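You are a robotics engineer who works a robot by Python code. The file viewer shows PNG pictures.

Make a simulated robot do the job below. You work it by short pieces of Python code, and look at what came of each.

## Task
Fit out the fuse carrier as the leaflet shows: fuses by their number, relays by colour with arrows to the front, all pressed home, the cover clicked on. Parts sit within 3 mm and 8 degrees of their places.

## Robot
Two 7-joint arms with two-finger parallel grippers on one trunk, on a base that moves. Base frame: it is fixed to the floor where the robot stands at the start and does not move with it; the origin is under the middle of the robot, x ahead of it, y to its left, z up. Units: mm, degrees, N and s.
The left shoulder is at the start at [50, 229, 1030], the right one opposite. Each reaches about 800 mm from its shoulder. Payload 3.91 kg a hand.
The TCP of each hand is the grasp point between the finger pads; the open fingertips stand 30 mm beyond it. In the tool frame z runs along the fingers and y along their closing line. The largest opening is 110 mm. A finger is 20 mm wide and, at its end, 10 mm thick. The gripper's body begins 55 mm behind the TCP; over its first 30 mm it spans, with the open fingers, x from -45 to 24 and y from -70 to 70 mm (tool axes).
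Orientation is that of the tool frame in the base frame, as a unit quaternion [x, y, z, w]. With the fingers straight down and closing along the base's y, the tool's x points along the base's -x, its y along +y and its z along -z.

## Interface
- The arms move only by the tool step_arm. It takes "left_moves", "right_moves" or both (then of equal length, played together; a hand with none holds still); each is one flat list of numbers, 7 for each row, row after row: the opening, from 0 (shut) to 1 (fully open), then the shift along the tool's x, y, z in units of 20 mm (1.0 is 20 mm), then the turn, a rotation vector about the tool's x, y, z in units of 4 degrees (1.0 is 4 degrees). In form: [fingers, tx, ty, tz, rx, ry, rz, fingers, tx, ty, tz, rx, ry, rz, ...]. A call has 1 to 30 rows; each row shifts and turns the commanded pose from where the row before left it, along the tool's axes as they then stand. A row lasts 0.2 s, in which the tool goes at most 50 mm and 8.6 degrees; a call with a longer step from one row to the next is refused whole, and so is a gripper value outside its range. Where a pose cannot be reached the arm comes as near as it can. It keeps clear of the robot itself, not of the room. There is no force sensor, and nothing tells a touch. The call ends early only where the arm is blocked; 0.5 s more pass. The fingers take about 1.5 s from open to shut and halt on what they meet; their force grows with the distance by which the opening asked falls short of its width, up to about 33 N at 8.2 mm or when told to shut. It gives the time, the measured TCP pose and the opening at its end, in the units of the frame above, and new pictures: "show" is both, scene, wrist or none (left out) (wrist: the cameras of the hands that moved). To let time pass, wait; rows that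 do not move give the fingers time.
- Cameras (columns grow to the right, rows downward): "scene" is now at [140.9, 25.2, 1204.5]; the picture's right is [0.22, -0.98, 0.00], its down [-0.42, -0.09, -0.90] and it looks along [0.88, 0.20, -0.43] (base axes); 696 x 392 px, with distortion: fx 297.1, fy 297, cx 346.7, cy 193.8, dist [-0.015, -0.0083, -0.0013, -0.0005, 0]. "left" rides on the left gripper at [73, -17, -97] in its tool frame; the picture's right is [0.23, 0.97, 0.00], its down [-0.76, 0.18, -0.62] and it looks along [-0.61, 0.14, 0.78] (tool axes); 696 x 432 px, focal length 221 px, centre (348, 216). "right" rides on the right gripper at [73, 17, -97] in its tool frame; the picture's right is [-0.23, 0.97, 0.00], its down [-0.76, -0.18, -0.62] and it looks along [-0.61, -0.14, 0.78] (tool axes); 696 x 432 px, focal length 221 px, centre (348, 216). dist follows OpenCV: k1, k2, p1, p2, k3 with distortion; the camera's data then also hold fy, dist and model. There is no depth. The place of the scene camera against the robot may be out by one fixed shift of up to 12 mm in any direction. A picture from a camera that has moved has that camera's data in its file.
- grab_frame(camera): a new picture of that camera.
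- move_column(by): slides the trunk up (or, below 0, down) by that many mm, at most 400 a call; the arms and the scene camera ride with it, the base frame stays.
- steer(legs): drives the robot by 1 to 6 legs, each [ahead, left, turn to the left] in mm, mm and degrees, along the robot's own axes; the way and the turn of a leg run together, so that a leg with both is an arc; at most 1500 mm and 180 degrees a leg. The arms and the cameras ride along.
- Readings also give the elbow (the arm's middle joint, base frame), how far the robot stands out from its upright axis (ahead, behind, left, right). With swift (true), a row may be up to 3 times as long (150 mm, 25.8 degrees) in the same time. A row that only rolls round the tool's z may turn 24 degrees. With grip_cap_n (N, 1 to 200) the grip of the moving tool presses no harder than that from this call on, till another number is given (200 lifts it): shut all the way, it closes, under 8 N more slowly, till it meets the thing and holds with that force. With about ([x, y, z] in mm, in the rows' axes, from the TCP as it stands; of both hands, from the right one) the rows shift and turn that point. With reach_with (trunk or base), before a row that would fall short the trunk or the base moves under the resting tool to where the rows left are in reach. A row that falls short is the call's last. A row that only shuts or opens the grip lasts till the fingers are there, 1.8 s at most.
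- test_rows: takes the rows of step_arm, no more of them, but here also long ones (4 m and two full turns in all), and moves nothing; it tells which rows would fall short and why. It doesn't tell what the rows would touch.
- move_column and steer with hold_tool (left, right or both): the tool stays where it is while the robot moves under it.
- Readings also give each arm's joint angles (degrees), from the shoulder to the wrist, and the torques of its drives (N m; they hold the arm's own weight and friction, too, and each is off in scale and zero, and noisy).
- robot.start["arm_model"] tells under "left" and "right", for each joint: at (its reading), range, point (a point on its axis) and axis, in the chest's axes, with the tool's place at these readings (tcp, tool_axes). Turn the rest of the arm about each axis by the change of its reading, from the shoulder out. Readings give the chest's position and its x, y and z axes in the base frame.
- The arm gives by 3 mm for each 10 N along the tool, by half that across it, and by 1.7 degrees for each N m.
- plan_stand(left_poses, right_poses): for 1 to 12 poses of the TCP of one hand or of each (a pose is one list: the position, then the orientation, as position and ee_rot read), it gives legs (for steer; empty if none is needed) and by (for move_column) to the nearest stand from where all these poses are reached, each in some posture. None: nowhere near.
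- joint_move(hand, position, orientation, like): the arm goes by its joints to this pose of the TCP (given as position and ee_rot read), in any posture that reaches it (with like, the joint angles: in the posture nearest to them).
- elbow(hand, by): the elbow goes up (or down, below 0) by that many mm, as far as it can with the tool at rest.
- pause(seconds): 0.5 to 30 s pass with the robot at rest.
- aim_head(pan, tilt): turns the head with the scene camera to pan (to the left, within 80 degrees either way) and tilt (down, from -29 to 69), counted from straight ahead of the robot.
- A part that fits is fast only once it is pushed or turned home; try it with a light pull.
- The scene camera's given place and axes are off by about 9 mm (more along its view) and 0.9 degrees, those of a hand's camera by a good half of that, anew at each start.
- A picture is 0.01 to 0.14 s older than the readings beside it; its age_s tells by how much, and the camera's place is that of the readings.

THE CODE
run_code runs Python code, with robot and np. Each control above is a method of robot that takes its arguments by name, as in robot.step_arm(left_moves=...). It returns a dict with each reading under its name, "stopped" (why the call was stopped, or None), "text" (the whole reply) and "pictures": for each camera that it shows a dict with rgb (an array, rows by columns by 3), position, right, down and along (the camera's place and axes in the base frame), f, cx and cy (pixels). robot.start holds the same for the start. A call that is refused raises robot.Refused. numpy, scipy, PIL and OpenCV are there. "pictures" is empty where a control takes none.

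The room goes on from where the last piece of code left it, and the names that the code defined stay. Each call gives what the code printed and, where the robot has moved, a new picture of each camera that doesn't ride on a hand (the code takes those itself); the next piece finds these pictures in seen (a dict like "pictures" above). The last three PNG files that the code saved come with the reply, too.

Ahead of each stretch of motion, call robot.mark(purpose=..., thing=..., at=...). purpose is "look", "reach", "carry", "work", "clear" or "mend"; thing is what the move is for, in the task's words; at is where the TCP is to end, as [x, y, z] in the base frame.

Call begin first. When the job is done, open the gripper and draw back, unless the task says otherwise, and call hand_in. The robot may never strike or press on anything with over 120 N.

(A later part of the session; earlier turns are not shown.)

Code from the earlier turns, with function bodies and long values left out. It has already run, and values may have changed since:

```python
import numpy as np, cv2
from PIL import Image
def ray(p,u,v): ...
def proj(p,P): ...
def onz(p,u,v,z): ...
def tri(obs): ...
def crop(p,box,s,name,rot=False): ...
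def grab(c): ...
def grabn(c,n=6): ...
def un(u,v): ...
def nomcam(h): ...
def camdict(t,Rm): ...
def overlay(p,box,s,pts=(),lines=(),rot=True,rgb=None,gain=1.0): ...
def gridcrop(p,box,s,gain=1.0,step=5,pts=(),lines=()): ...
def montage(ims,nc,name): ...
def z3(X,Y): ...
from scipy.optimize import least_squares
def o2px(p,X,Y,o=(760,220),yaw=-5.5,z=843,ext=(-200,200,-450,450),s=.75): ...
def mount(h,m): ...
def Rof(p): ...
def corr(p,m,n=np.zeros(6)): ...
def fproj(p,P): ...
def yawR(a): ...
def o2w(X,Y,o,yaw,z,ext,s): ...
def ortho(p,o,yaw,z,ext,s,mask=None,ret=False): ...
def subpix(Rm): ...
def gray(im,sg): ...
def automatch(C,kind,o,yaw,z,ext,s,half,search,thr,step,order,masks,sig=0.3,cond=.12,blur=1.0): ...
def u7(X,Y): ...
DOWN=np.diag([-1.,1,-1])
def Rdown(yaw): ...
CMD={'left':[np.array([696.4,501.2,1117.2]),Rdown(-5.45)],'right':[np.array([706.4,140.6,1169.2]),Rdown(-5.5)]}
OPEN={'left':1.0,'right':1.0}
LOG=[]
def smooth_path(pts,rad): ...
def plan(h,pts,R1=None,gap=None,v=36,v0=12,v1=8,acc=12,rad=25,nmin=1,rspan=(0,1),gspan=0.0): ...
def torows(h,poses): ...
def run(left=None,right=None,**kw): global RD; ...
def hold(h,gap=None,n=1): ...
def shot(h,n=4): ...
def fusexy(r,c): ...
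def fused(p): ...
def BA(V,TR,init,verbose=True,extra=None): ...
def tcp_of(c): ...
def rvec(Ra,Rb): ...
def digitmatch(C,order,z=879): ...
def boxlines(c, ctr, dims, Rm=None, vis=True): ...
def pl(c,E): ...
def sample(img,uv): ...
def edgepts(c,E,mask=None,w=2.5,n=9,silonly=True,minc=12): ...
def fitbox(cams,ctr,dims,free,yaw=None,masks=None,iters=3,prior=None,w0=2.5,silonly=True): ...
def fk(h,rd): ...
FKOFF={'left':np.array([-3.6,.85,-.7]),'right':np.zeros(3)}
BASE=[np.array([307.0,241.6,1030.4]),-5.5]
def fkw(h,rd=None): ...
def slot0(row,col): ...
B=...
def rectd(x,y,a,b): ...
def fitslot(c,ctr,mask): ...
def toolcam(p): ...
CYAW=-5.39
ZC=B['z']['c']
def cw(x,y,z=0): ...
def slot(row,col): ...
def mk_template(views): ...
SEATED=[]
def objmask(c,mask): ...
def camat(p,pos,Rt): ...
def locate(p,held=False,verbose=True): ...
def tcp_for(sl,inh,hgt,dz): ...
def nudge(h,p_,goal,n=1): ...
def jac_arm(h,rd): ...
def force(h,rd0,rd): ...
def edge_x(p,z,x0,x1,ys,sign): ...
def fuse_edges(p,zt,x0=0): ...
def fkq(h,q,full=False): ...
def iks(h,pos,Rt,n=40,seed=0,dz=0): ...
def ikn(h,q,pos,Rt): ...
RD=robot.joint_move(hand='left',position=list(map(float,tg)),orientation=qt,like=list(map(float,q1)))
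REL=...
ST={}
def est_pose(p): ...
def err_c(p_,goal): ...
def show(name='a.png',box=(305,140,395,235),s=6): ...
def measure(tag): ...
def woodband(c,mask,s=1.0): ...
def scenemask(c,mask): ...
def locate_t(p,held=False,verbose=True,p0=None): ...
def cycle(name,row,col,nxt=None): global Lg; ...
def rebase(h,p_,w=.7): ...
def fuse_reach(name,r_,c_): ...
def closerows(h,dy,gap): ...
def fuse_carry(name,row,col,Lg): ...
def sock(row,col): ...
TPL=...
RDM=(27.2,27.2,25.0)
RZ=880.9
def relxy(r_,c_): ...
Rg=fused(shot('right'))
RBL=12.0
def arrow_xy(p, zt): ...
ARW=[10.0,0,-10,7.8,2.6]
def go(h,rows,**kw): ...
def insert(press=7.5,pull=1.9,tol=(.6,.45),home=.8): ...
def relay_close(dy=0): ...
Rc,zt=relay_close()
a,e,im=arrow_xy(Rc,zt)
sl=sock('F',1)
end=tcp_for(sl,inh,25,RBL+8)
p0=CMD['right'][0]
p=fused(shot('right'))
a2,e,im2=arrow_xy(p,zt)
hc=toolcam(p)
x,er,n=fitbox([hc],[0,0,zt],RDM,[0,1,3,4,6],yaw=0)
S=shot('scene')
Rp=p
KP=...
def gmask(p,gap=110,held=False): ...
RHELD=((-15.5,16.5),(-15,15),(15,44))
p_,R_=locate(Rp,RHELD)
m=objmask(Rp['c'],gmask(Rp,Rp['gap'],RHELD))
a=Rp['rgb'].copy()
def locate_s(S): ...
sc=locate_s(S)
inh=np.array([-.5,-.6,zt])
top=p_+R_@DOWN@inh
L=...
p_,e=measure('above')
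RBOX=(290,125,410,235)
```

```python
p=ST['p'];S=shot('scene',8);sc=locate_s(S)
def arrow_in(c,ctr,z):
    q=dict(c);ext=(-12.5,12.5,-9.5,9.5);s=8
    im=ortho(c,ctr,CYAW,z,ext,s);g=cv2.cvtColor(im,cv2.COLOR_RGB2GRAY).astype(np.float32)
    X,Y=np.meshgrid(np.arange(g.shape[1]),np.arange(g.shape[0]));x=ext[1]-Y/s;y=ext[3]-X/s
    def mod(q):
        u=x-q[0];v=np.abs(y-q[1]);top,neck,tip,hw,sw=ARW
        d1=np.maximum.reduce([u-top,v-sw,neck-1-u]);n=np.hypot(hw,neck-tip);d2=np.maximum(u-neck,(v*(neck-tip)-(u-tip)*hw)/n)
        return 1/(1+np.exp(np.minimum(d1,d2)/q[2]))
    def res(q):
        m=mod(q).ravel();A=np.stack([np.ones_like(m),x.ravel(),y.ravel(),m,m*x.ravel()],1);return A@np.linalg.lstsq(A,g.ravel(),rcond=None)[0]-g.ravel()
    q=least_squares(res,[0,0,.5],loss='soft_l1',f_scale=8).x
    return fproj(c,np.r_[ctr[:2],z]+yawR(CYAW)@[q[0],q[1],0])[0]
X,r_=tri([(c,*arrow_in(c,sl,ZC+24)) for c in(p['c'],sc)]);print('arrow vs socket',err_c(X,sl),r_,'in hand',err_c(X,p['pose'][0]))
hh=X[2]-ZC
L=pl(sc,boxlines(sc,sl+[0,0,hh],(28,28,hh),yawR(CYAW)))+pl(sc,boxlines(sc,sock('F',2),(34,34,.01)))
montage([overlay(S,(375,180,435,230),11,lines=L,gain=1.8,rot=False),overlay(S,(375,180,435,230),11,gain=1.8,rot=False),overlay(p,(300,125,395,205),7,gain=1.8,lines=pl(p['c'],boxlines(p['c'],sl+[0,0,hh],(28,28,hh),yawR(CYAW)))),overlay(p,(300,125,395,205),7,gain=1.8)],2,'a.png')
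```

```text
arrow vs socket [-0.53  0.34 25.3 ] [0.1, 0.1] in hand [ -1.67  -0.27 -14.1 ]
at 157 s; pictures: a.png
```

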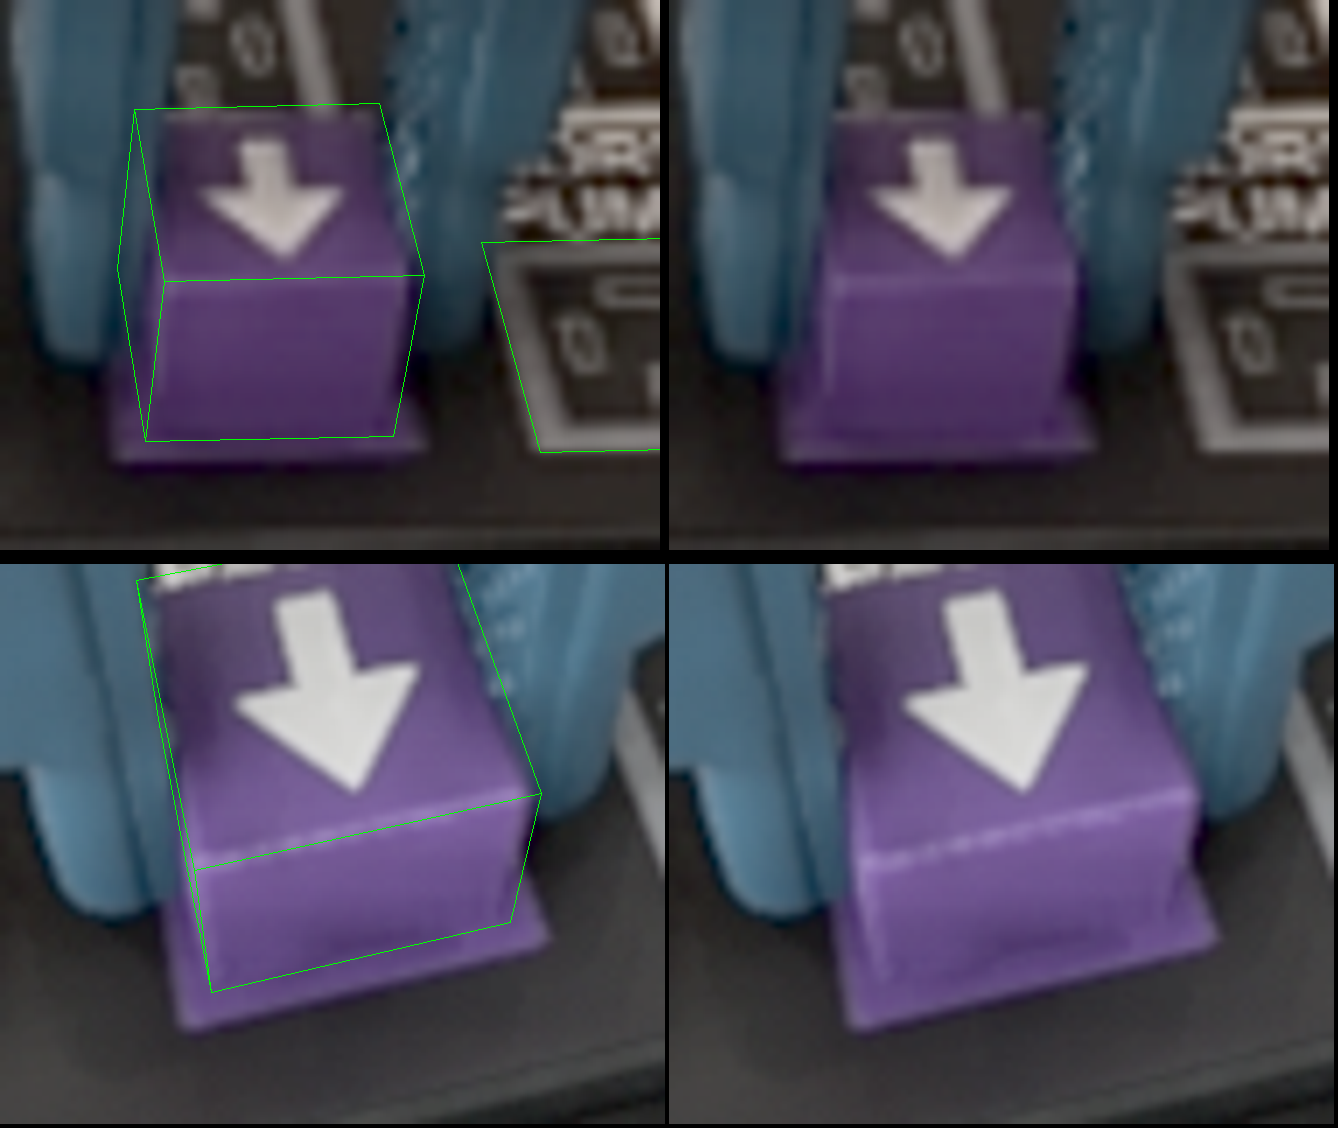

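```python
RZ=882.6;RD28=(28.,28.,25.)
a=arrow_xy(ST['p'],-14.4)[0];AOFF=np.array([-1.08,-.6])-a[:2];print(a,AOFF)
def relxy(r_,c_): 
    q=cw(-10.1+60*r_,-493.1-80*c_);q[2]=RZ;return q
_locate=locate
def locate(p,held=False,verbose=True):
    import io,contextlib
    f=io.StringIO()
    with contextlib.redirect_stdout(f): a=_locate(p,held,True)
    t=f.getvalue();n=int(t.split('locate n')[1].split()[0]) if 'locate n' in t else 0
    if verbose: print(t,end='')
    if n<12:
        b=locate_t(p,held,False);w=n/14;print('   few marks',n,'table-carrier',b[0]-a[0]);a=(a[0]*w+b[0]*(1-w),a[1]);p['pose']=a;p['c']=camat(p,*a)
    return a
RTRAY={k for k in REL}-{(0,0)}
def relay_reach(name,r_,c_):
    h='right';c0=CMD[h][0].copy()
    robot.mark(purpose="clear",thing=ST['name'],at=list(c0))
    go(h,hold(h,37))
    g=relxy(r_,c_)+[0,.5,15.5];robot.mark(purpose="reach",thing=name,at=list(g))
    go(h,plan(h,[[c0[0],c0[1],971],[g[0],g[1],971],g],v=42,v0=11,v1=2.5,acc=8,rad=[17,38],gap=42,gspan=.25))
    p=fused(shot(h));pe=locate_t(p)[0];c=p['c'];rebase(h,pe,.4)
    a,e,im=arrow_xy(p,RZ-pe[2]);p['dy']=a[1]+AOFF[1]+.6
    print('relay from TCP',a[:2]+AOFF,'yaw',round(a[2],1),'tcp-goal',pe-g)
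    L=[]
    for k in RTRAY: L+=pl(c,boxlines(c,relxy(*k),RD28,yawR(CYAW)))
    overlay(p,(240,110,440,260),4,lines=L).save('g.png');RTRAY.discard((r_,c_));return p
def relay_cycle(name,row,col,nxt=None):
    global Rg
    h='right';sl=sock(row,col);Rc,zt=relay_close(Rg['dy']);a0=arrow_xy(Rc,zt)[0]
    inh=np.r_[a0[:2]+AOFF,zt];end=tcp_for(sl,inh,25,11.5+3.5);p0=CMD[h][0]
    robot.mark(purpose="carry",thing=name,at=list(tcp_for(sl,inh,25,0)))
    go(h,plan(h,[[p0[0],p0[1],986],[end[0],end[1],986],end],Rdown(CYAW),v=40,v0=11,v1=2.5,acc=7.5,rad=[45,19]))
    p=fused(shot(h));a=arrow_xy(p,zt)[0];p_,R_=locate(p,RHELD);p['pose']=(p_,R_);inh[:2]=a[:2]+AOFF
    print('arrow',a0,a,'inh',inh,'err',err_c(p_,tcp_for(sl,inh,25,15)),'rot',rvec(R_,Rdown(CYAW)),'act-cmd',p_-CMD[h][0]);rebase(h,p_,.5)
    ST.update(name=name,sl=sl,inh=inh,p=p,free=RD,pics=[Rc,p],h=h,hgt=25.,bl=11.5,held=RHELD,dims=RD28)
    try:
        if np.abs(a-a0)[:2].max()>.5 or abs(a[2])>1.5: raise RuntimeError('look first')
        insert(press=8,tol=(1.2,1.1))
    finally: show(box=RBOX,s=4)
    if nxt: Rg=relay_reach(*nxt)
CMD['right'][0]=CMD['right'][0]+[.9,.1,-.1]
Rg=relay_reach("grey relay",1,0)
```

```text
[-1.44 -0.42 -0.04  0.22] [ 0.36 -0.18]
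right n 1 t 157.7 cmd [679.84 145.44 933.1 ] read-cmd [ 1.56 -1.74  1.4 ] rot [-0.13 -0.22 -0.11] gap 36.8
right n 14 t 160.8 cmd [ 729.29 -144.6   898.1 ] read-cmd [-0.49  0.2   0.4 ] rot [-0.12 -0.11 -0.11] gap 41.6
  locate_t n 7492 ncc 0.91 vis-fk [-0.27 -0.73  0.46] [ 0.06 -0.1   0.03] sd [0.06 0.15 0.06]
relay from TCP [ 1.03 -0.56] yaw 0.4 tcp-goal [-0.81  0.3   0.35]
at 161 s; pictures: scene, g.png
```

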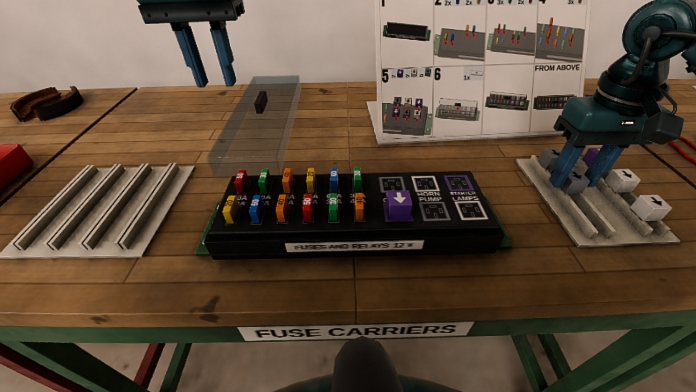

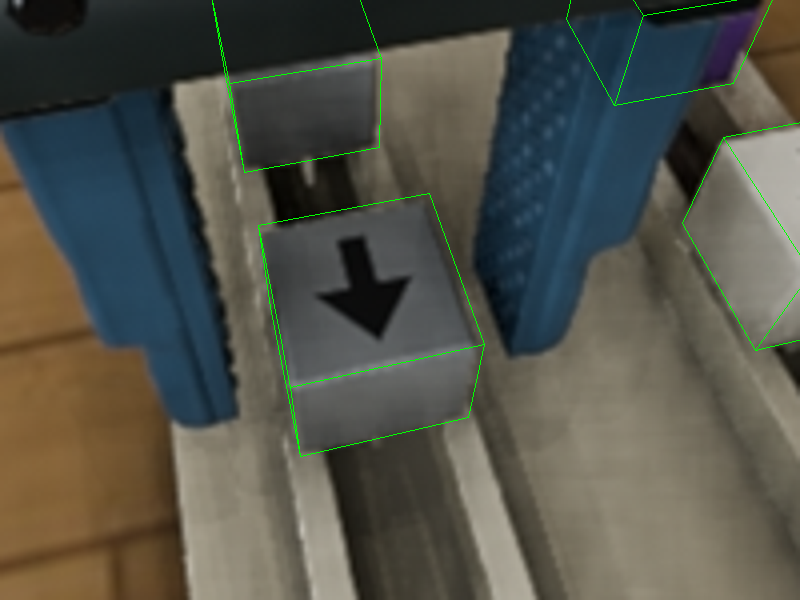

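```python
relay_cycle("grey relay",'B',1,("grey relay",2,0))
```

```text
right n 1 t 161.6 cmd [ 728.97 -144.48  898.24] read-cmd [-0.17  0.18  0.26] rot [-0.12 -0.11 -0.11] gap 26.6
  locate_t n 7656 ncc 0.94 vis-fk [-0.55 -0.68 -0.21] [ 0.03 -0.06  0.03] sd [0.05 0.14 0.06]
right n 15 t 165.0 cmd [732.18 140.58 947.84] read-cmd [-1.28 -1.38  0.06] rot [-0.12 -0.11 -0.11] gap 26.6
  locate n 43 rms 0.08 vis-fk [-0.26 -0.16  0.06 -0.03  0.03  0.11]
arrow [ 0.7  -0.41  0.12  0.23] [ 0.76 -0.42  0.15  0.22] inh [  1.12  -0.6  -15.9 ] err [-0.67 -0.49 -0.5 ] rot [-0.12 -0.02 -0.08] act-cmd [-0.77 -0.41 -0.5 ]
right n 3 t 165.9 cmd [732.51 140.8  937.84] read-cmd [ 0.19 -1.4   2.66] rot [-0.23  0.01  0.  ] gap 26.6
   started to seat [0.53 0.12 8.57] act-cmd [ 0.15 -0.13  3.57] F [ 1.6  1.  -4.6] edge 0.77
Traceback (most recent call last):
  File "code63", line 1, in <module>
    relay_cycle("grey relay",'B',1,("grey relay",2,0))
    ~~~~~~~~~~~^^^^^^^^^^^^^^^^^^^^^^^^^^^^^^^^^^^^^^^
  File "code62", line 40, in relay_cycle
    insert(press=8,tol=(1.2,1.1))
    ~~~~~~^^^^^^^^^^^^^^^^^^^^^^^
  File "code58", line 12, in insert
    if e[2]>bl-3.0: raise RuntimeError('did not enter')
                    ^^^^^^^^^^^^^^^^^^^^^^^^^^^^^^^^^^^
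RuntimeError: did not enter
at 166 s; pictures: scene, a.png
```

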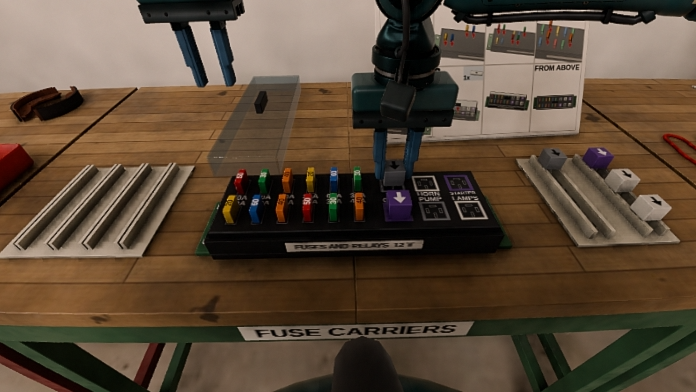

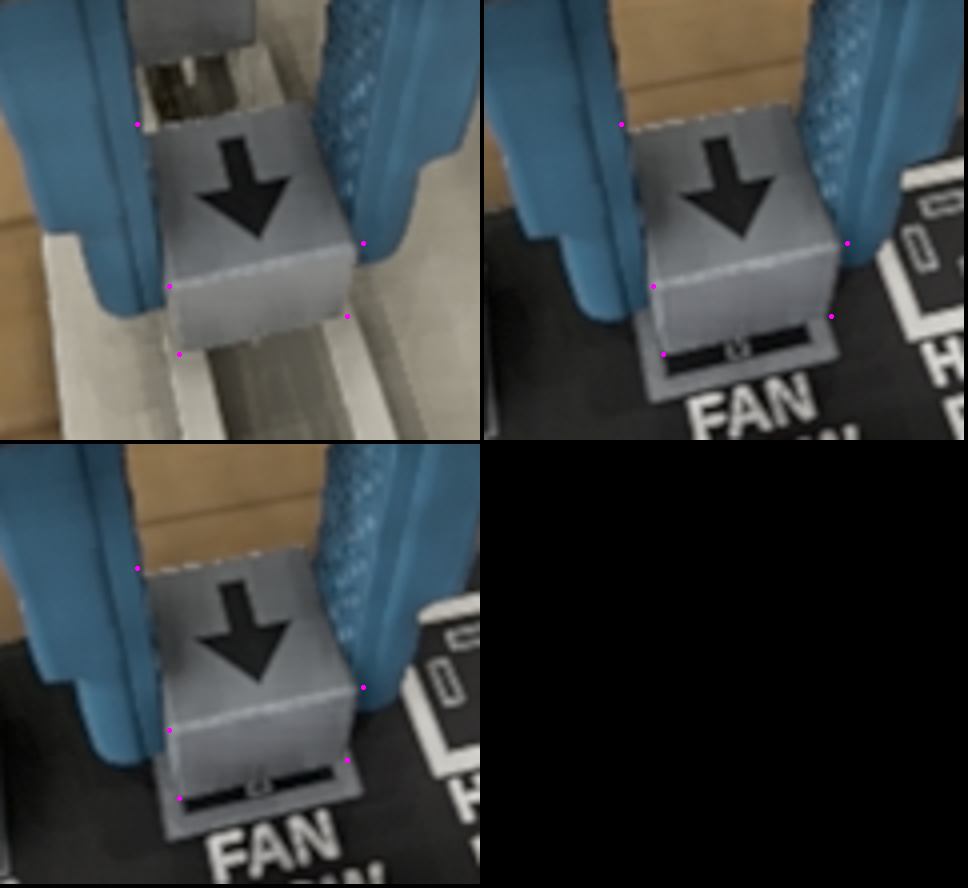

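```python
h='right';seat=tcp_for(ST['sl'],ST['inh'],25,0);b=CMD[h][0]-yawR(CYAW)@[.4,.1,0]
go(h,[(np.r_[b[:2],seat[2]+d],CMD[h][1],0.) for d in(2.5,0)]);p_,e=measure('pushed')
```

```text
right n 2 t 166.6 cmd [732.1  140.74 932.84] read-cmd [-0.5  -2.04  6.36] rot [-0.35 -0.21 -0.11] gap 26.6
   pushed to seat [0.31 0.23 5.83] act-cmd [0.35 0.05 5.83] F [ 1.1  3.3 -9.6] edge 0.77
at 167 s; pictures: scene
```

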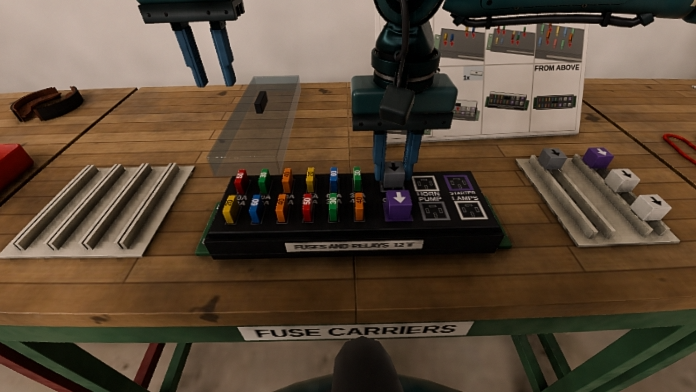

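```python
b=CMD[h][0]-yawR(CYAW)@[.1,.1,0]
go(h,plan(h,[np.r_[b[:2],seat[2]-12]],v=5,v0=4.5,v1=3.5));p_,e=measure('pressed');zp=p_[2]
S=shot('scene',8);sc=locate_s(S);p=ST['p']
X,r_=tri([(c,*arrow_in(c,ST['sl'],ZC+25)) for c in(p['c'],sc)]);print('arrow vs socket',err_c(X,ST['sl']),r_,'in hand',err_c(X,p['pose'][0]))
X,r_=tri([(c,*arrow_in(c,sock('F',1),ZC+25)) for c in(p['c'],sc)]);print('GLOW arrow vs socket',err_c(X,sock('F',1)),r_)
L=pl(p['c'],boxlines(p['c'],ST['sl']+[0,0,25],RD28,yawR(CYAW)))+pl(p['c'],boxlines(p['c'],sock('F',1)+[0,0,25],RD28,yawR(CYAW)))
overlay(p,(280,30,420,235),5,gain=1.5,lines=L).save('a.png')
```

```text
right n 3 t 167.4 cmd [731.99 140.65 920.84] read-cmd [-0.79 -0.75 12.06] rot [-0.12 -0.11 -0.11] gap 26.6
   pressed to seat [0.31 0.16 0.25] act-cmd [ 0.46  0.07 12.25] F [  1.8   5.  -21.6] edge 0.77
arrow vs socket [ 0.16  0.35 24.93] [0.1, 0.1] in hand [  0.97  -0.41 -16.22]
GLOW arrow vs socket [-0.19  0.26 24.76] [0.1, 0.1]
at 167 s; pictures: scene, a.png
```

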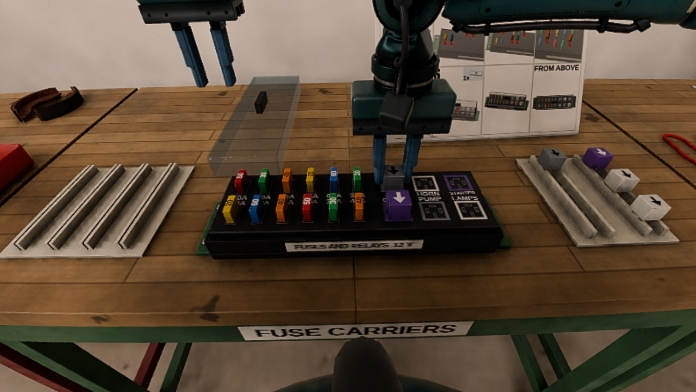

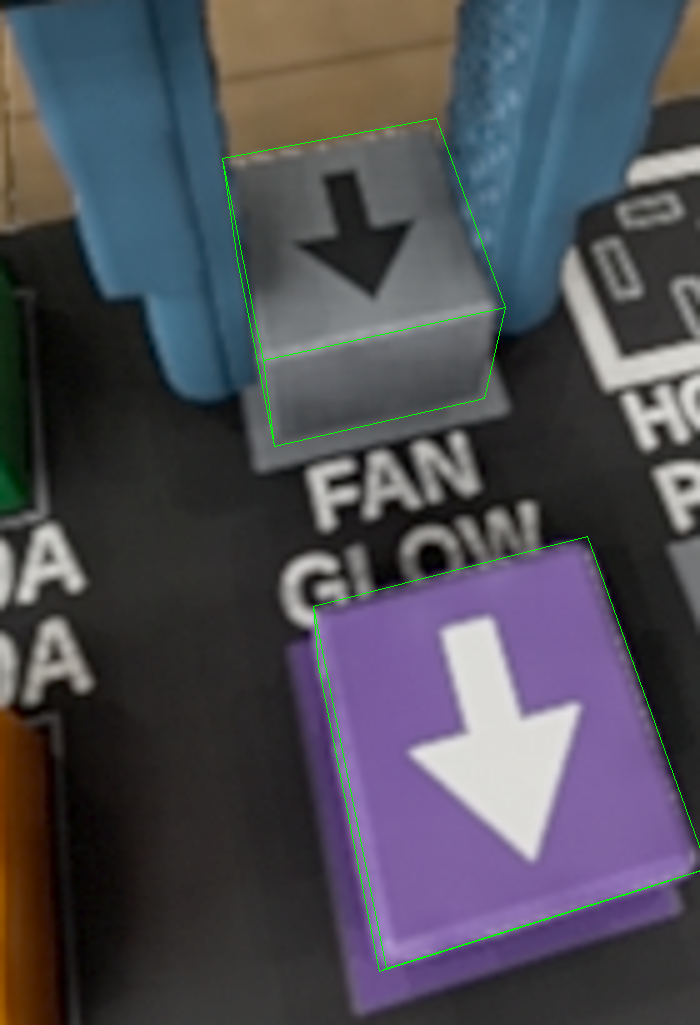

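```python
go(h,plan(h,[np.r_[CMD[h][0][:2],zp+1.6]],v=8,v0=8,v1=3));p_,e=measure('pulled');assert p_[2]-zp<.5
SEATED.append((ST['sl'],RD28))
import inspect
def insert(press=7.5,pull=1.9,tol=(.6,.45),home=.8):
    h=ST['h'];seat=tcp_for(ST['sl'],ST['inh'],ST['hgt'],0);bl=ST['bl']
    robot.mark(purpose="work",thing=ST['name']+" pressed home",at=list(seat))
    p_=ST['p']['pose'][0];e=err_c(p_,seat)
    if abs(e[0])>tol[0] or abs(e[1])>tol[1]:
        go(h,nudge(h,p_,seat+[0,0,bl+max(2,e[2]-bl-1)]));p_,e=measure('aligned')
        if abs(e[0])>tol[0] or abs(e[1])>tol[1]: raise RuntimeError('not aligned')
    off=(CMD[h][0]-p_)*[1,1,0];base=seat+off
    go(h,[(base+[0,0,bl+d],CMD[h][1],OPEN[h]) for d in(1,-3.5,-8)]);p_,e=measure('started')
    if e[2]>bl-2.3: raise RuntimeError('did not enter')
    go(h,plan(h,[base+[0,0,-11.5]],v=5,v0=4.5,v1=3.5));p_,e=measure('pressed');zp=e[2]
    if e[2]>home: raise RuntimeError('not home')
    go(h,plan(h,[[base[0],base[1],p_[2]+pull]],v=9,v0=9,v1=4.5));p_,e=measure('pulled')
    if e[2]-zp>.5: raise RuntimeError('came loose')
    SEATED.append((ST['sl'],ST['dims']))
Rg=relay_reach("grey relay",2,0)
```

```text
right n 3 t 168.3 cmd [731.99 140.65 934.69] read-cmd [-0.69 -0.85 -1.79] rot [-0.11  0.01 -0.11] gap 26.6
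   pulled to seat [0.37 0.13 0.41] act-cmd [ 0.51  0.04 -1.44] F [-0.5 -0.1  6. ] edge 0.77
right n 1 t 169.1 cmd [731.99 140.65 934.69] read-cmd [-0.09 -1.55  1.61] rot [ 0.    0.   -0.11] gap 36.7
right n 14 t 172.3 cmd [ 789.03 -150.24  898.1 ] read-cmd [ 0.57  0.14 -1.4 ] rot [ 0.    0.   -0.11] gap 41.8
  locate_t n 8487 ncc 0.9 vis-fk [-0.14 -0.72 -0.34] [0.04 0.01 0.06] sd [0.07 0.15 0.07]
relay from TCP [-0.02 -1.13] yaw 0.5 tcp-goal [ 0.43  0.46 -0.26]
at 172 s; pictures: scene, g.png
```

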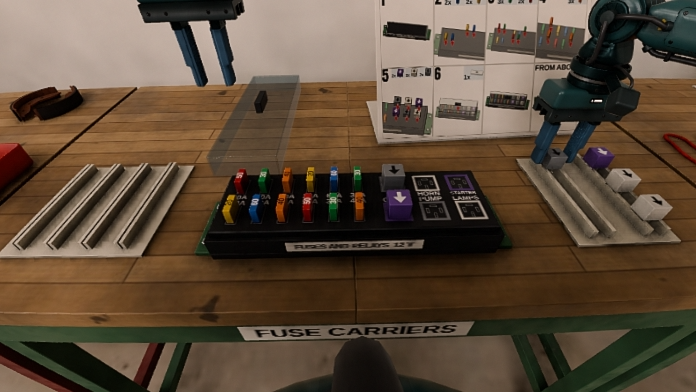

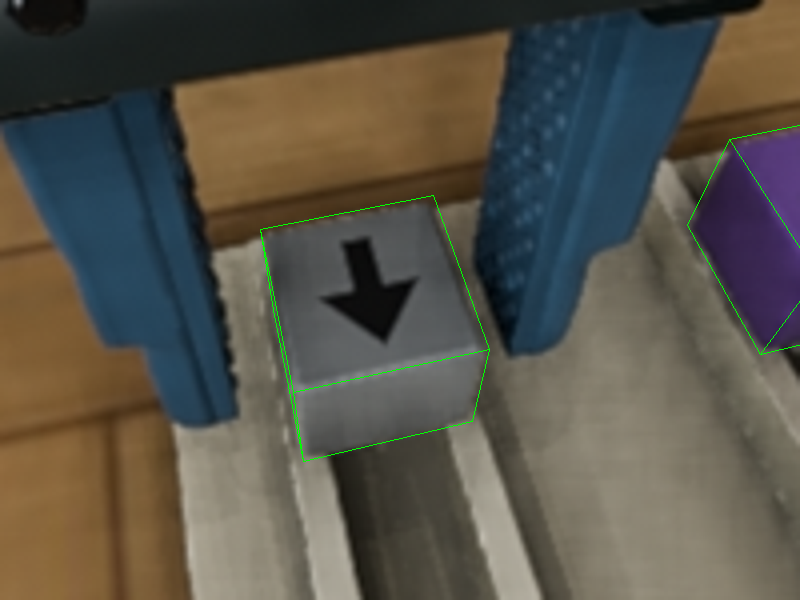

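```python
AOFF=AOFF+[-.25,-.1]
relay_cycle("grey relay",'F',2,("white relay",1,1))
```

```text
right n 1 t 173.0 cmd [ 789.2  -150.05  898.  ] read-cmd [ 0.3  -0.15 -1.1 ] rot [ 0.    0.   -0.11] gap 26.8
  locate_t n 8646 ncc 0.92 vis-fk [ 0.1  -0.72  0.03] [ 0.03 -0.04  0.05] sd [0.06 0.14 0.06]
right n 14 t 176.1 cmd [675.21  98.84 947.35] read-cmd [-1.21 -0.34  0.65] rot [ 0.    0.   -0.11] gap 26.8
  locate n 4 rms 0.08 vis-fk [ 0.01 -0.15 -0.05 -0.   -0.    0.  ]
   few marks 4 table-carrier [-0.24 -0.27 -0.21]
arrow [-0.25 -0.4   0.13  0.21] [-0.17 -0.4   0.14  0.21] inh [ -0.06  -0.68 -15.42] err [-0.46  0.3   1.13] rot [-0.15  0.05 -0.1 ] act-cmd [-0.51  0.35  1.13]
right n 3 t 177.0 cmd [675.39  98.67 935.85] read-cmd [-1.09 -1.37  2.55] rot [-0.11  0.01 -0.11] gap 26.8
   few marks 4 table-carrier [-0.24 -0.03  0.17]
   started to seat [0.01 0.   6.6 ] act-cmd [-0.24  0.18  3.1 ] F [ 0.5  0.9 -5.2] edge -0.18
right n 4 t 178.0 cmd [675.39  98.67 920.85] read-cmd [-0.69 -0.67 11.95] rot [-0.01 -0.11 -0.23] gap 26.8
   few marks 4 table-carrier [-0.28  0.36  0.58]
   pressed to seat [0.15 0.11 0.35] act-cmd [-0.1   0.26 11.85] F [  2.3   3.8 -24.6] edge -0.17
right n 3 t 178.8 cmd [675.39  98.67 934.6 ] read-cmd [-0.59 -0.77 -1.8 ] rot [ 0.    0.   -0.23] gap 26.8
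   few marks 4 table-carrier [-0.01 -0.43 -0.73]
   pulled to seat [-0.13  0.06  0.63] act-cmd [-0.38  0.24 -1.63] F [-0.1 -0.2  2.4] edge -0.16
right n 1 t 179.4 cmd [675.39  98.67 934.6 ] read-cmd [ 0.21 -1.27  0.1 ] rot [-0.01 -0.11 -0.23] gap 36.9
right n 15 t 182.9 cmd [ 721.78 -224.25  898.1 ] read-cmd [-0.68 -0.45 -1.  ] rot [ 0.    0.   -0.23] gap 41.7
  locate_t n 6972 ncc 0.89 vis-fk [-0.38 -0.59  0.97] [ 0.08  0.04 -0.03] sd [0.07 0.14 0.06]
relay from TCP [ 0.28 -0.32] yaw 0.3 tcp-goal [ 0.02  0.1  -0.55]
at 183 s; pictures: scene, a.png, g.png
```

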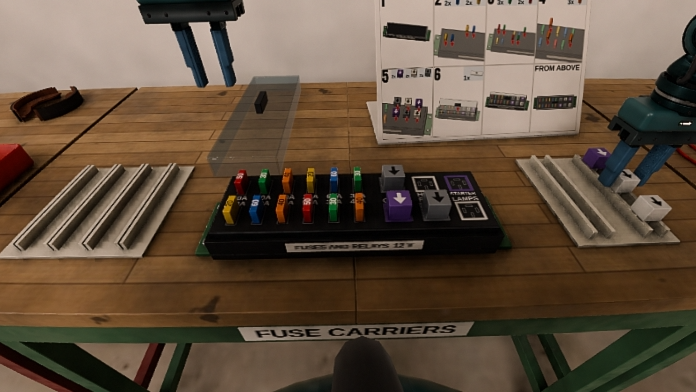

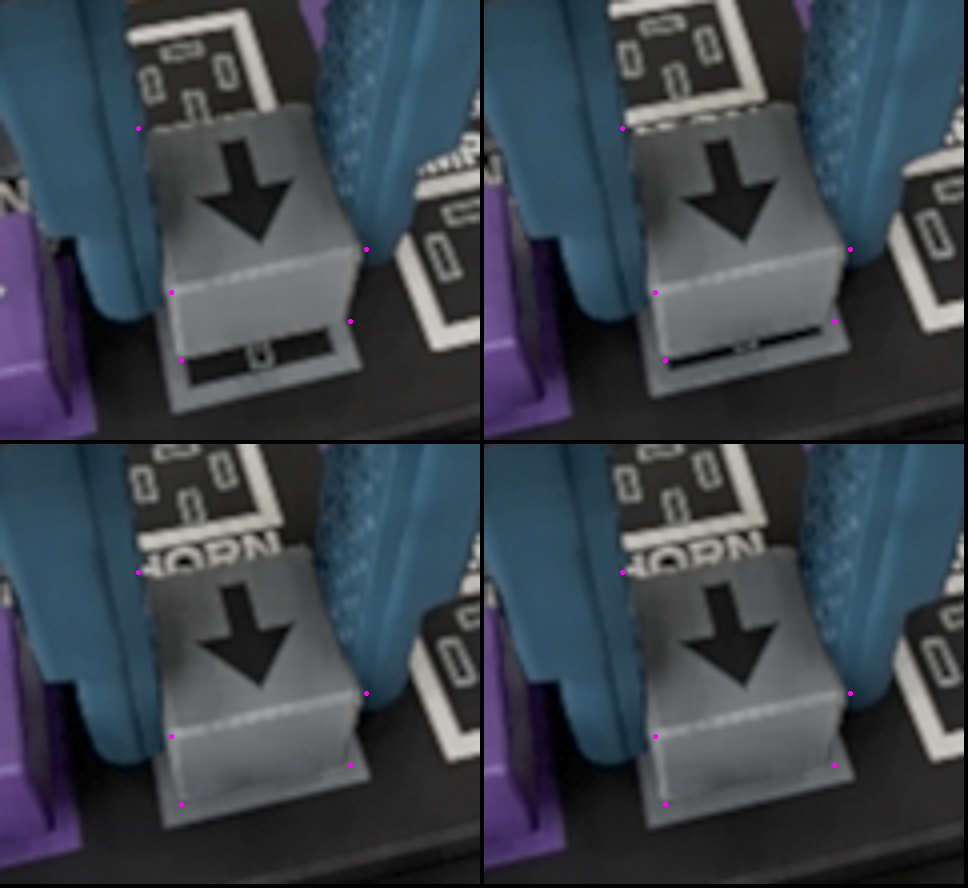

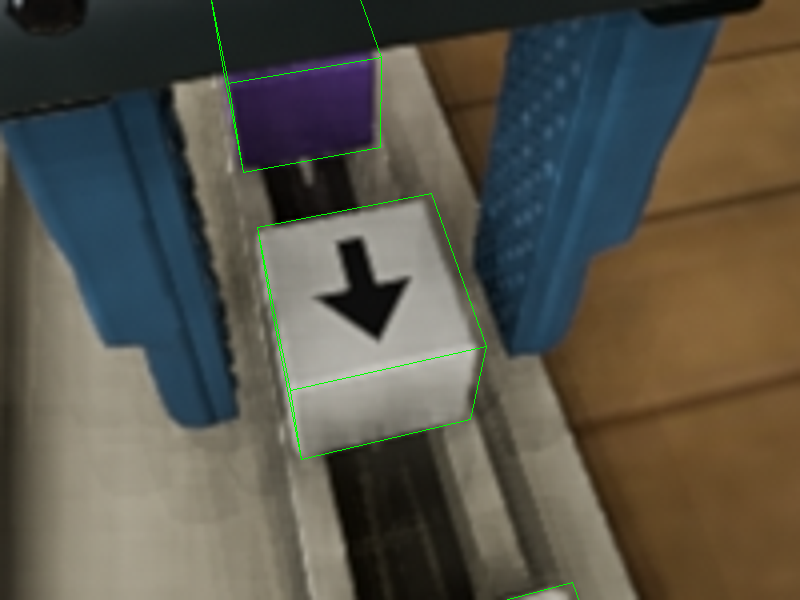

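```python
relay_cycle("white relay",'F',3,("white relay",0,1))
```

```text
right n 1 t 183.6 cmd [ 721.78 -224.21  897.88] read-cmd [-0.58 -0.19 -0.88] rot [ 0.    0.   -0.23] gap 26.7
  locate_t n 7033 ncc 0.9 vis-fk [-0.18 -0.55  0.64] [0.08 0.06 0.03] sd [0.07 0.13 0.06]
right n 15 t 186.9 cmd [670.48  51.99 946.56] read-cmd [ 0.52 -0.19  0.34] rot [-0.01 -0.11 -0.34] gap 26.7
few matches 2
   few marks 0 table-carrier [-0.31 -0.69 -0.22]
arrow [ 0.06 -0.32  0.18  0.23] [ 0.11 -0.27 -0.15  0.23] inh [  0.22  -0.55 -14.62] err [ 0.43  0.75 -0.37] rot [ 0.02 -0.05 -0.25] act-cmd [ 0.44  0.66 -0.37]
right n 3 t 187.8 cmd [670.2   51.62 935.06] read-cmd [-0.4   0.28  3.34] rot [-0.01 -0.11 -0.23] gap 26.7
   few marks 0 table-carrier [-0.58 -0.15  0.05]
   started to seat [-0.33  0.03  6.97] act-cmd [-0.1   0.39  3.47] F [ 0.2  0.6 -6.7] edge 0.16
right n 4 t 188.8 cmd [670.2   51.62 920.06] read-cmd [-0.8  -0.52 11.34] rot [-0.01 -0.11 -0.23] gap 26.7
   few marks 0 table-carrier [-1.46  0.1   0.9 ]
   pressed to seat [-0.16  0.13  0.84] act-cmd [ 0.07  0.47 12.34] F [  3.6   3.6 -25.2] edge 0.17
Traceback (most recent call last):
  File "code68", line 1, in <module>
    relay_cycle("white relay",'F',3,("white relay",0,1))
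    ~~~~~~~~~~~^^^^^^^^^^^^^^^^^^^^^^^^^^^^^^^^^^^^^^^^^
  File "code62", line 40, in relay_cycle
    insert(press=8,tol=(1.2,1.1))
    ~~~~~~^^^^^^^^^^^^^^^^^^^^^^^
  File "code66", line 16, in insert
    if e[2]>home: raise RuntimeError('not home')
                  ^^^^^^^^^^^^^^^^^^^^^^^^^^^^^^
RuntimeError: not home
at 189 s; pictures: scene, a.png
```

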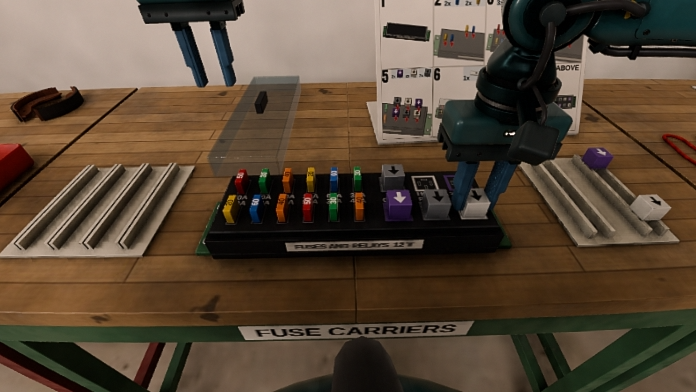

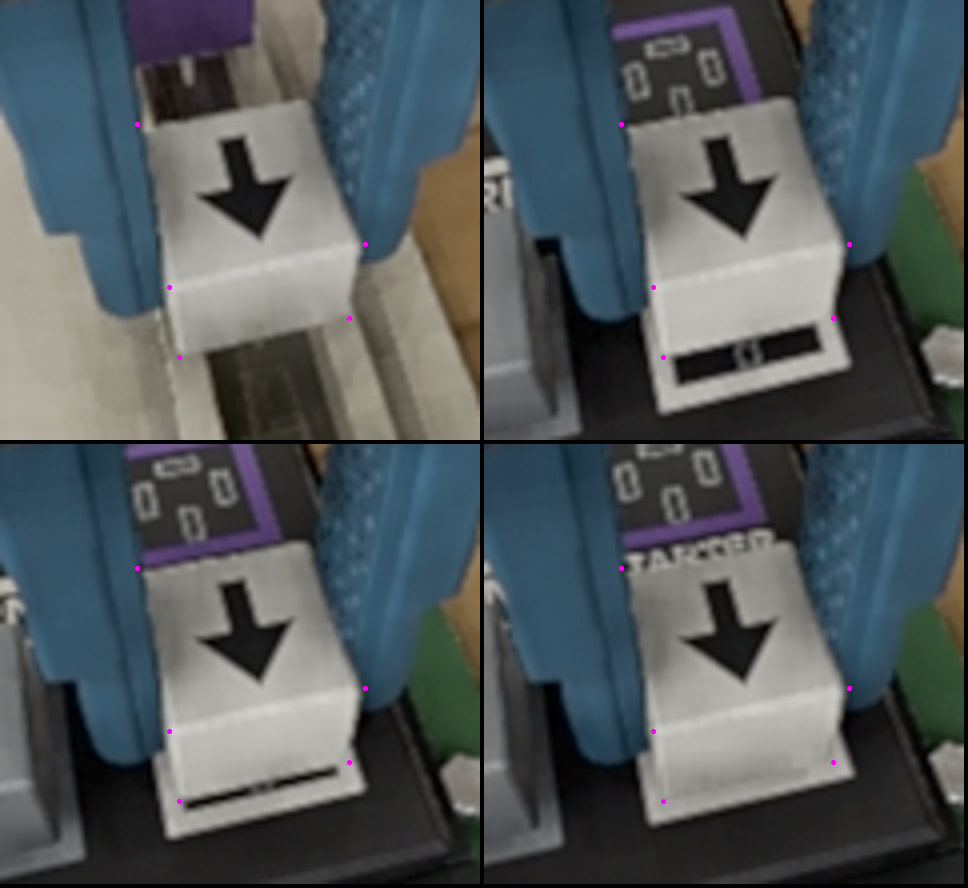

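```python
S=shot('scene',8);sc=locate_s(S);p=ST['p']
for k in[('F',3),('F',2),('F',1),('B',1)]:
    s_=sock(*k);u=arrow_in(sc,s_,ZC+25);print(k,'scene only, assuming height 25:',err_c(onz(sc,*u,ZC+25),s_),end=' ')
    if k[0]=='F':
        X,r_=tri([(sc,*u),(p['c'],*arrow_in(p['c'],s_,ZC+25))]);print('both',err_c(X,s_),r_)
crop(S,(370,160,510,240),9,'a.png')
```

```text
('F', 3) scene only, assuming height 25: [ 0.23  0.31 25.  ] both [ 0.3   0.24 24.91] [0.0, 0.0]
('F', 2) scene only, assuming height 25: [ 0.05  0.47 25.  ] both [ 0.17  0.42 24.9 ] [0.0, 0.0]
('F', 1) scene only, assuming height 25: [-0.33  0.41 25.  ] both [-0.3   0.41 24.99] [0.0, 0.0]
('B', 1) scene only, assuming height 25: [ 0.14  0.46 25.  ]
at 189 s; pictures: a.png
```

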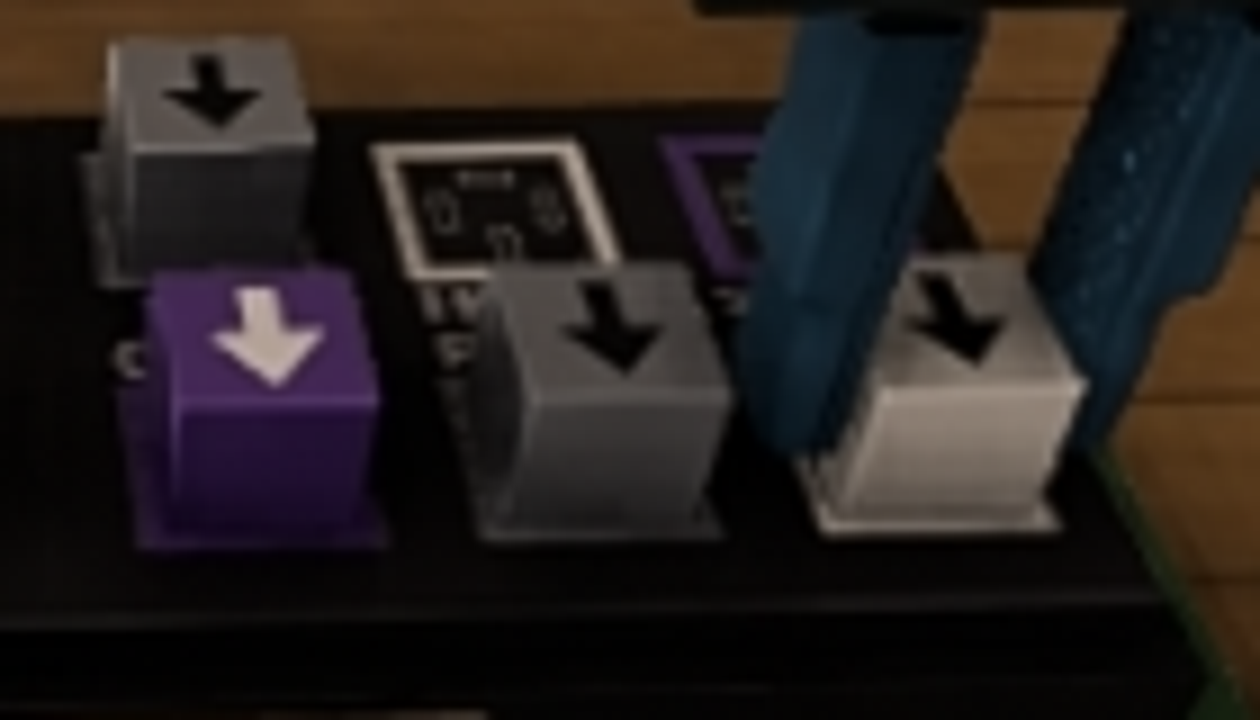

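```python
zp=ST['p']['pose'][0][2];h='right'
go(h,plan(h,[np.r_[CMD[h][0][:2],zp+1.9]],v=9,v0=9,v1=4.5));p_,e=measure('pulled');assert p_[2]-zp<.5
SEATED.append((ST['sl'],RD28));RZ=882.25
Rg=relay_reach("white relay",0,1)
```

```text
right n 3 t 189.6 cmd [670.2   51.62 934.3 ] read-cmd [-0.6  -0.52 -2.8 ] rot [ 0.    0.   -0.23] gap 26.7
   few marks 0 table-carrier [-0.13 -0.66 -1.  ]
   pulled to seat [-0.18 -0.04  0.77] act-cmd [ 0.04  0.31 -1.97] F [ 1.3 -0.7  5.3] edge 0.16
right n 1 t 190.2 cmd [670.2   51.62 934.3 ] read-cmd [ 0.7  -1.62  0.7 ] rot [ 0.    0.   -0.23] gap 36.7
right n 14 t 193.3 cmd [ 662.04 -218.61  897.75] read-cmd [-0.94 -0.79 -0.15] rot [ 0.12  0.11 -0.11] gap 41.7
  locate_t n 7614 ncc 0.87 vis-fk [0.26 0.02 2.91] [0.11 0.03 0.06] sd [0.07 0.12 0.07]
relay from TCP [ 1.43 -0.19] yaw 0.4 tcp-goal [-0.83  0.25 -0.15]
at 193 s; pictures: scene, g.png
```

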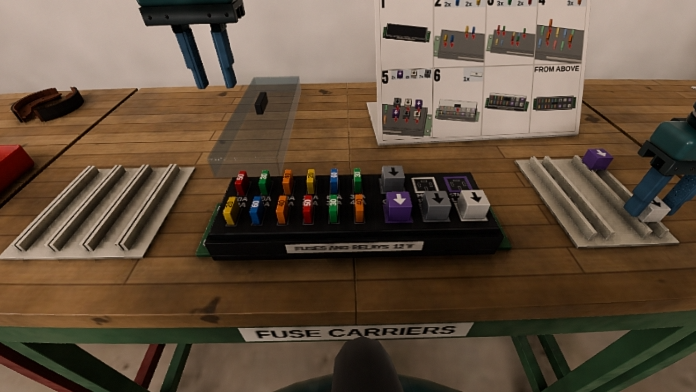

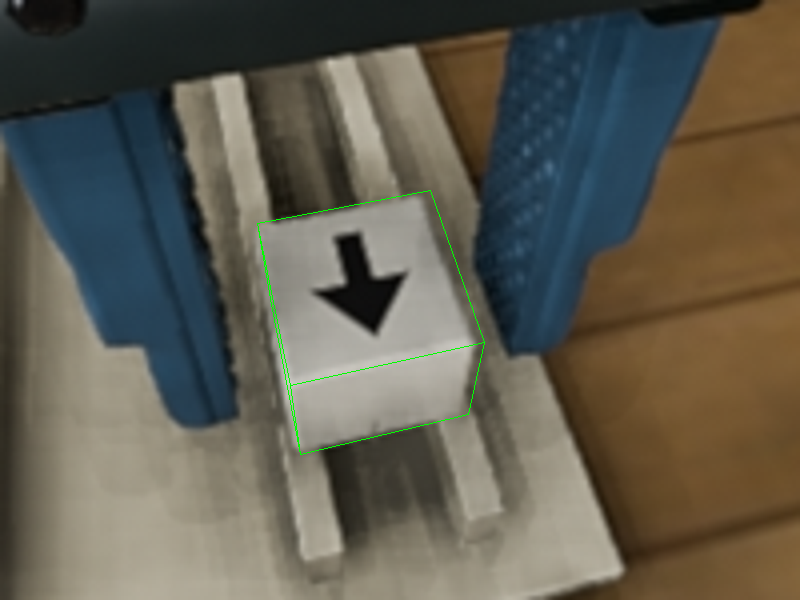

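```python
print(RD['trunk travel left (down, up)'],RD['chest position'])
def fkw(h,rd=None):
    rd=RD if rd is None else rd;p_,R_=fk(h,rd);tt=rd['trunk travel left (down, up)']
    return yawR(BASE[1])@p_+BASE[0]+FKOFF[h]+[0,0,((-250-tt[0])+(253-tt[1]))/2],yawR(BASE[1])@R_
print(locate_t(Rg)[0])
assert np.abs(Rg['pose'][0]-fkw('right')[0]).max()<1.6
relay_cycle("white relay",'B',2,("purple relay",2,1))
```

```text
[-250.0, 253.0] [304.5, 242.2, 1032.2]
  locate_t n 7614 ncc 0.87 vis-fk [0.26 0.02 2.91] [0.11 0.03 0.06] sd [0.07 0.12 0.07]
[ 661.21 -218.36  897.6 ]
Traceback (most recent call last):
  File "code71", line 7, in <module>
    assert np.abs(Rg['pose'][0]-fkw('right')[0]).max()<1.6
           ^^^^^^^^^^^^^^^^^^^^^^^^^^^^^^^^^^^^^^^^^^^^^^^
AssertionError
at 193 s; pictures: none, as the robot has not moved
```

```python
print([l[0]['chest position'][2] for l in LOG[-25:]])
def fkw(h,rd=None):
    rd=RD if rd is None else rd;p_,R_=fk(h,rd)
    return yawR(BASE[1])@p_+BASE[0]+FKOFF[h]+[0,0,rd['chest position'][2]-1030.2],yawR(BASE[1])@R_
print(locate_t(Rg)[0])
assert np.abs(Rg['pose'][0]-fkw('right')[0]).max()<1.6
relay_cycle("white relay",'B',2,("purple relay",2,1))
```

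```text
[1029.7, 1030.1, 1029.5, 1029.5, 1030.5, 1030.7, 1029.7, 1029.5, 1030.0, 1030.4, 1029.8, 1029.8, 1030.0, 1030.1, 1029.4, 1028.2, 1028.6, 1030.4, 1030.4, 1029.1, 1029.3, 1028.2, 1030.2, 1030.7, 1032.2]
  locate_t n 7547 ncc 0.9 vis-fk [ 0.2  -0.24  1.06] [0.08 0.02 0.04] sd [0.06 0.1  0.05]
[ 661.16 -218.63  897.75]
right n 1 t 194.1 cmd [ 661.71 -218.51  897.69] read-cmd [-0.61 -0.79  0.01] rot [ 0.12  0.11 -0.11] gap 26.7
  locate_t n 7659 ncc 0.9 vis-fk [-0.21 -0.35  0.34] [0.05 0.05 0.02] sd [0.06 0.1  0.05]
right n 16 t 197.6 cmd [727.44  93.94 947.36] read-cmd [ 0.46 -1.94  1.44] rot [ 0.11 -0.01 -0.11] gap 26.7
  locate n 13 rms 0.1 vis-fk [-0.05 -0.68  0.12  0.01 -0.   -0.06]
arrow [ 1.29 -0.42  0.27  0.23] [-0.47  0.1   0.27  0.23] inh [ -0.36  -0.18 -15.43] err [-0.37  0.46  0.69] rot [ 0.08 -0.04 -0.14] act-cmd [ 1.37 -0.19  0.69]
Traceback (most recent call last):
  File "code72", line 8, in <module>
    relay_cycle("white relay",'B',2,("purple relay",2,1))
    ~~~~~~~~~~~^^^^^^^^^^^^^^^^^^^^^^^^^^^^^^^^^^^^^^^^^^
  File "code62", line 39, in relay_cycle
    if np.abs(a-a0)[:2].max()>.5 or abs(a[2])>1.5: raise RuntimeError('look first')
                                                   ^^^^^^^^^^^^^^^^^^^^^^^^^^^^^^^^
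RuntimeError: look first
at 198 s; pictures: scene, a.png
```

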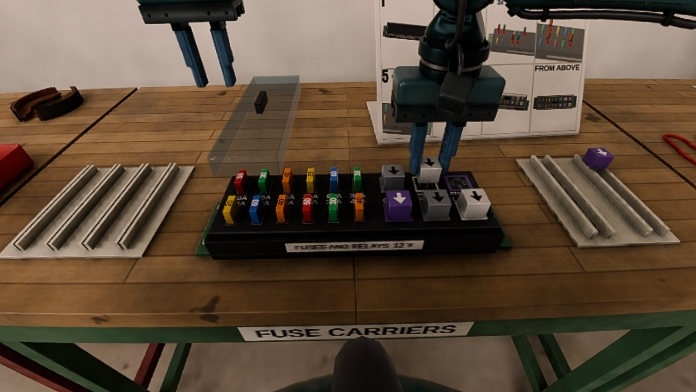

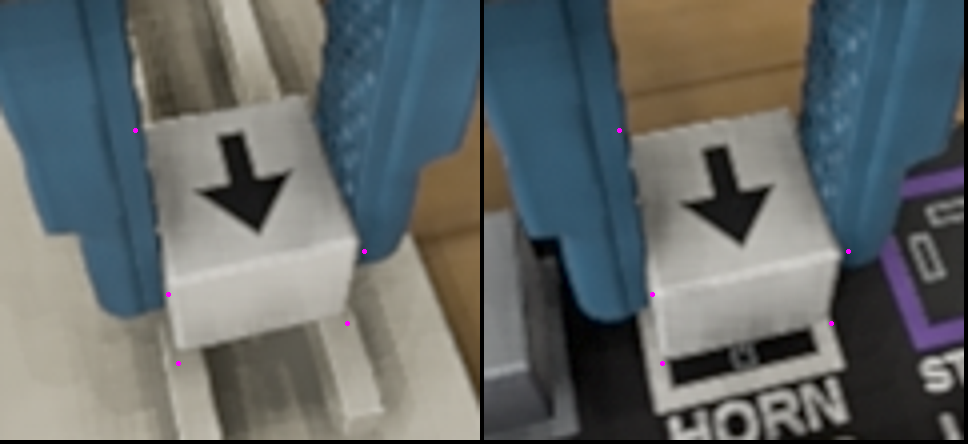

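```python
p=ST['p'];S=shot('scene',8);sc=locate_s(S)
for k in[('F',2),('B',1)]:
    s_=sock(*k);print(k,err_c(onz(sc,*arrow_in(sc,s_,ZC+25),ZC+25),s_))
z0=p['pose'][0][2]-18.1
X,r_=tri([(c,*arrow_in(c,ST['sl'],z0)) for c in(p['c'],sc)]);print('in hand',err_c(X,p['pose'][0]),r_)
a=arrow_xy(p,-18.1)[0];print(a,a[:2]+AOFF)
ST['inh']=np.r_[a[:2]+AOFF,-18.1];print(err_c(p['pose'][0],tcp_for(ST['sl'],ST['inh'],25,0)))
top=p['pose'][0]+yawR(CYAW)@ST['inh']
overlay(S,(400,145,460,200),12,gain=1.6,rot=False,lines=pl(sc,boxlines(sc,top,RD28,yawR(CYAW)))).save('a.png')
```

```text
('F', 2) [ 0.05  0.51 25.  ]
('B', 1) [ 0.2   0.53 25.  ]
in hand [  1.84  -0.35 -19.72] [0.1, 0.1]
[ 0.81 -0.28 -0.2   0.23] [ 0.92 -0.56]
[ 0.91  0.09 13.02]
at 198 s; pictures: a.png
```

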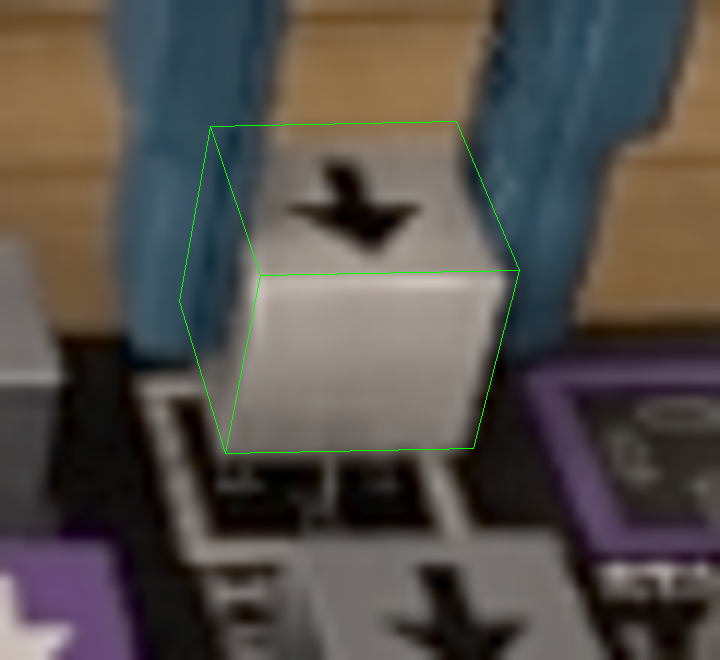

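```python
a=arrow_xy(p,-19.3)[0];ST['inh']=np.r_[a[:2]+AOFF,-19.3];print(ST['inh'],err_c(p['pose'][0],tcp_for(ST['sl'],ST['inh'],25,0)))
try: insert(tol=(.8,.8),home=1.2)
finally: show(box=RBOX,s=4)
S=shot('scene',8);sc=locate_s(S);p=ST['p']
X,r_=tri([(c,*arrow_in(c,ST['sl'],ZC+25)) for c in(p['c'],sc)]);print('arrow vs socket',err_c(X,ST['sl']),r_)
```

```text
[  1.52  -0.74 -19.3 ] [ 1.5  -0.09 11.82]
right n 1 t 198.1 cmd [726.64  94.07 949.39] read-cmd [-0.54 -1.67  0.71] rot [ 0.11 -0.01 -0.11] gap 26.7
   aligned to seat [-0.4  -0.95 13.44] act-cmd [ 0.2  -1.    0.29] F [-0.5 -0.4  1.5] edge 1.41
Traceback (most recent call last):
  File "code74", line 3, in <module>
    try: insert(tol=(.8,.8),home=1.2)
         ~~~~~~^^^^^^^^^^^^^^^^^^^^^^
  File "code66", line 11, in insert
    if abs(e[0])>tol[0] or abs(e[1])>tol[1]: raise RuntimeError('not aligned')
                                             ^^^^^^^^^^^^^^^^^^^^^^^^^^^^^^^^^
RuntimeError: not aligned
at 198 s; pictures: scene, a.png
```

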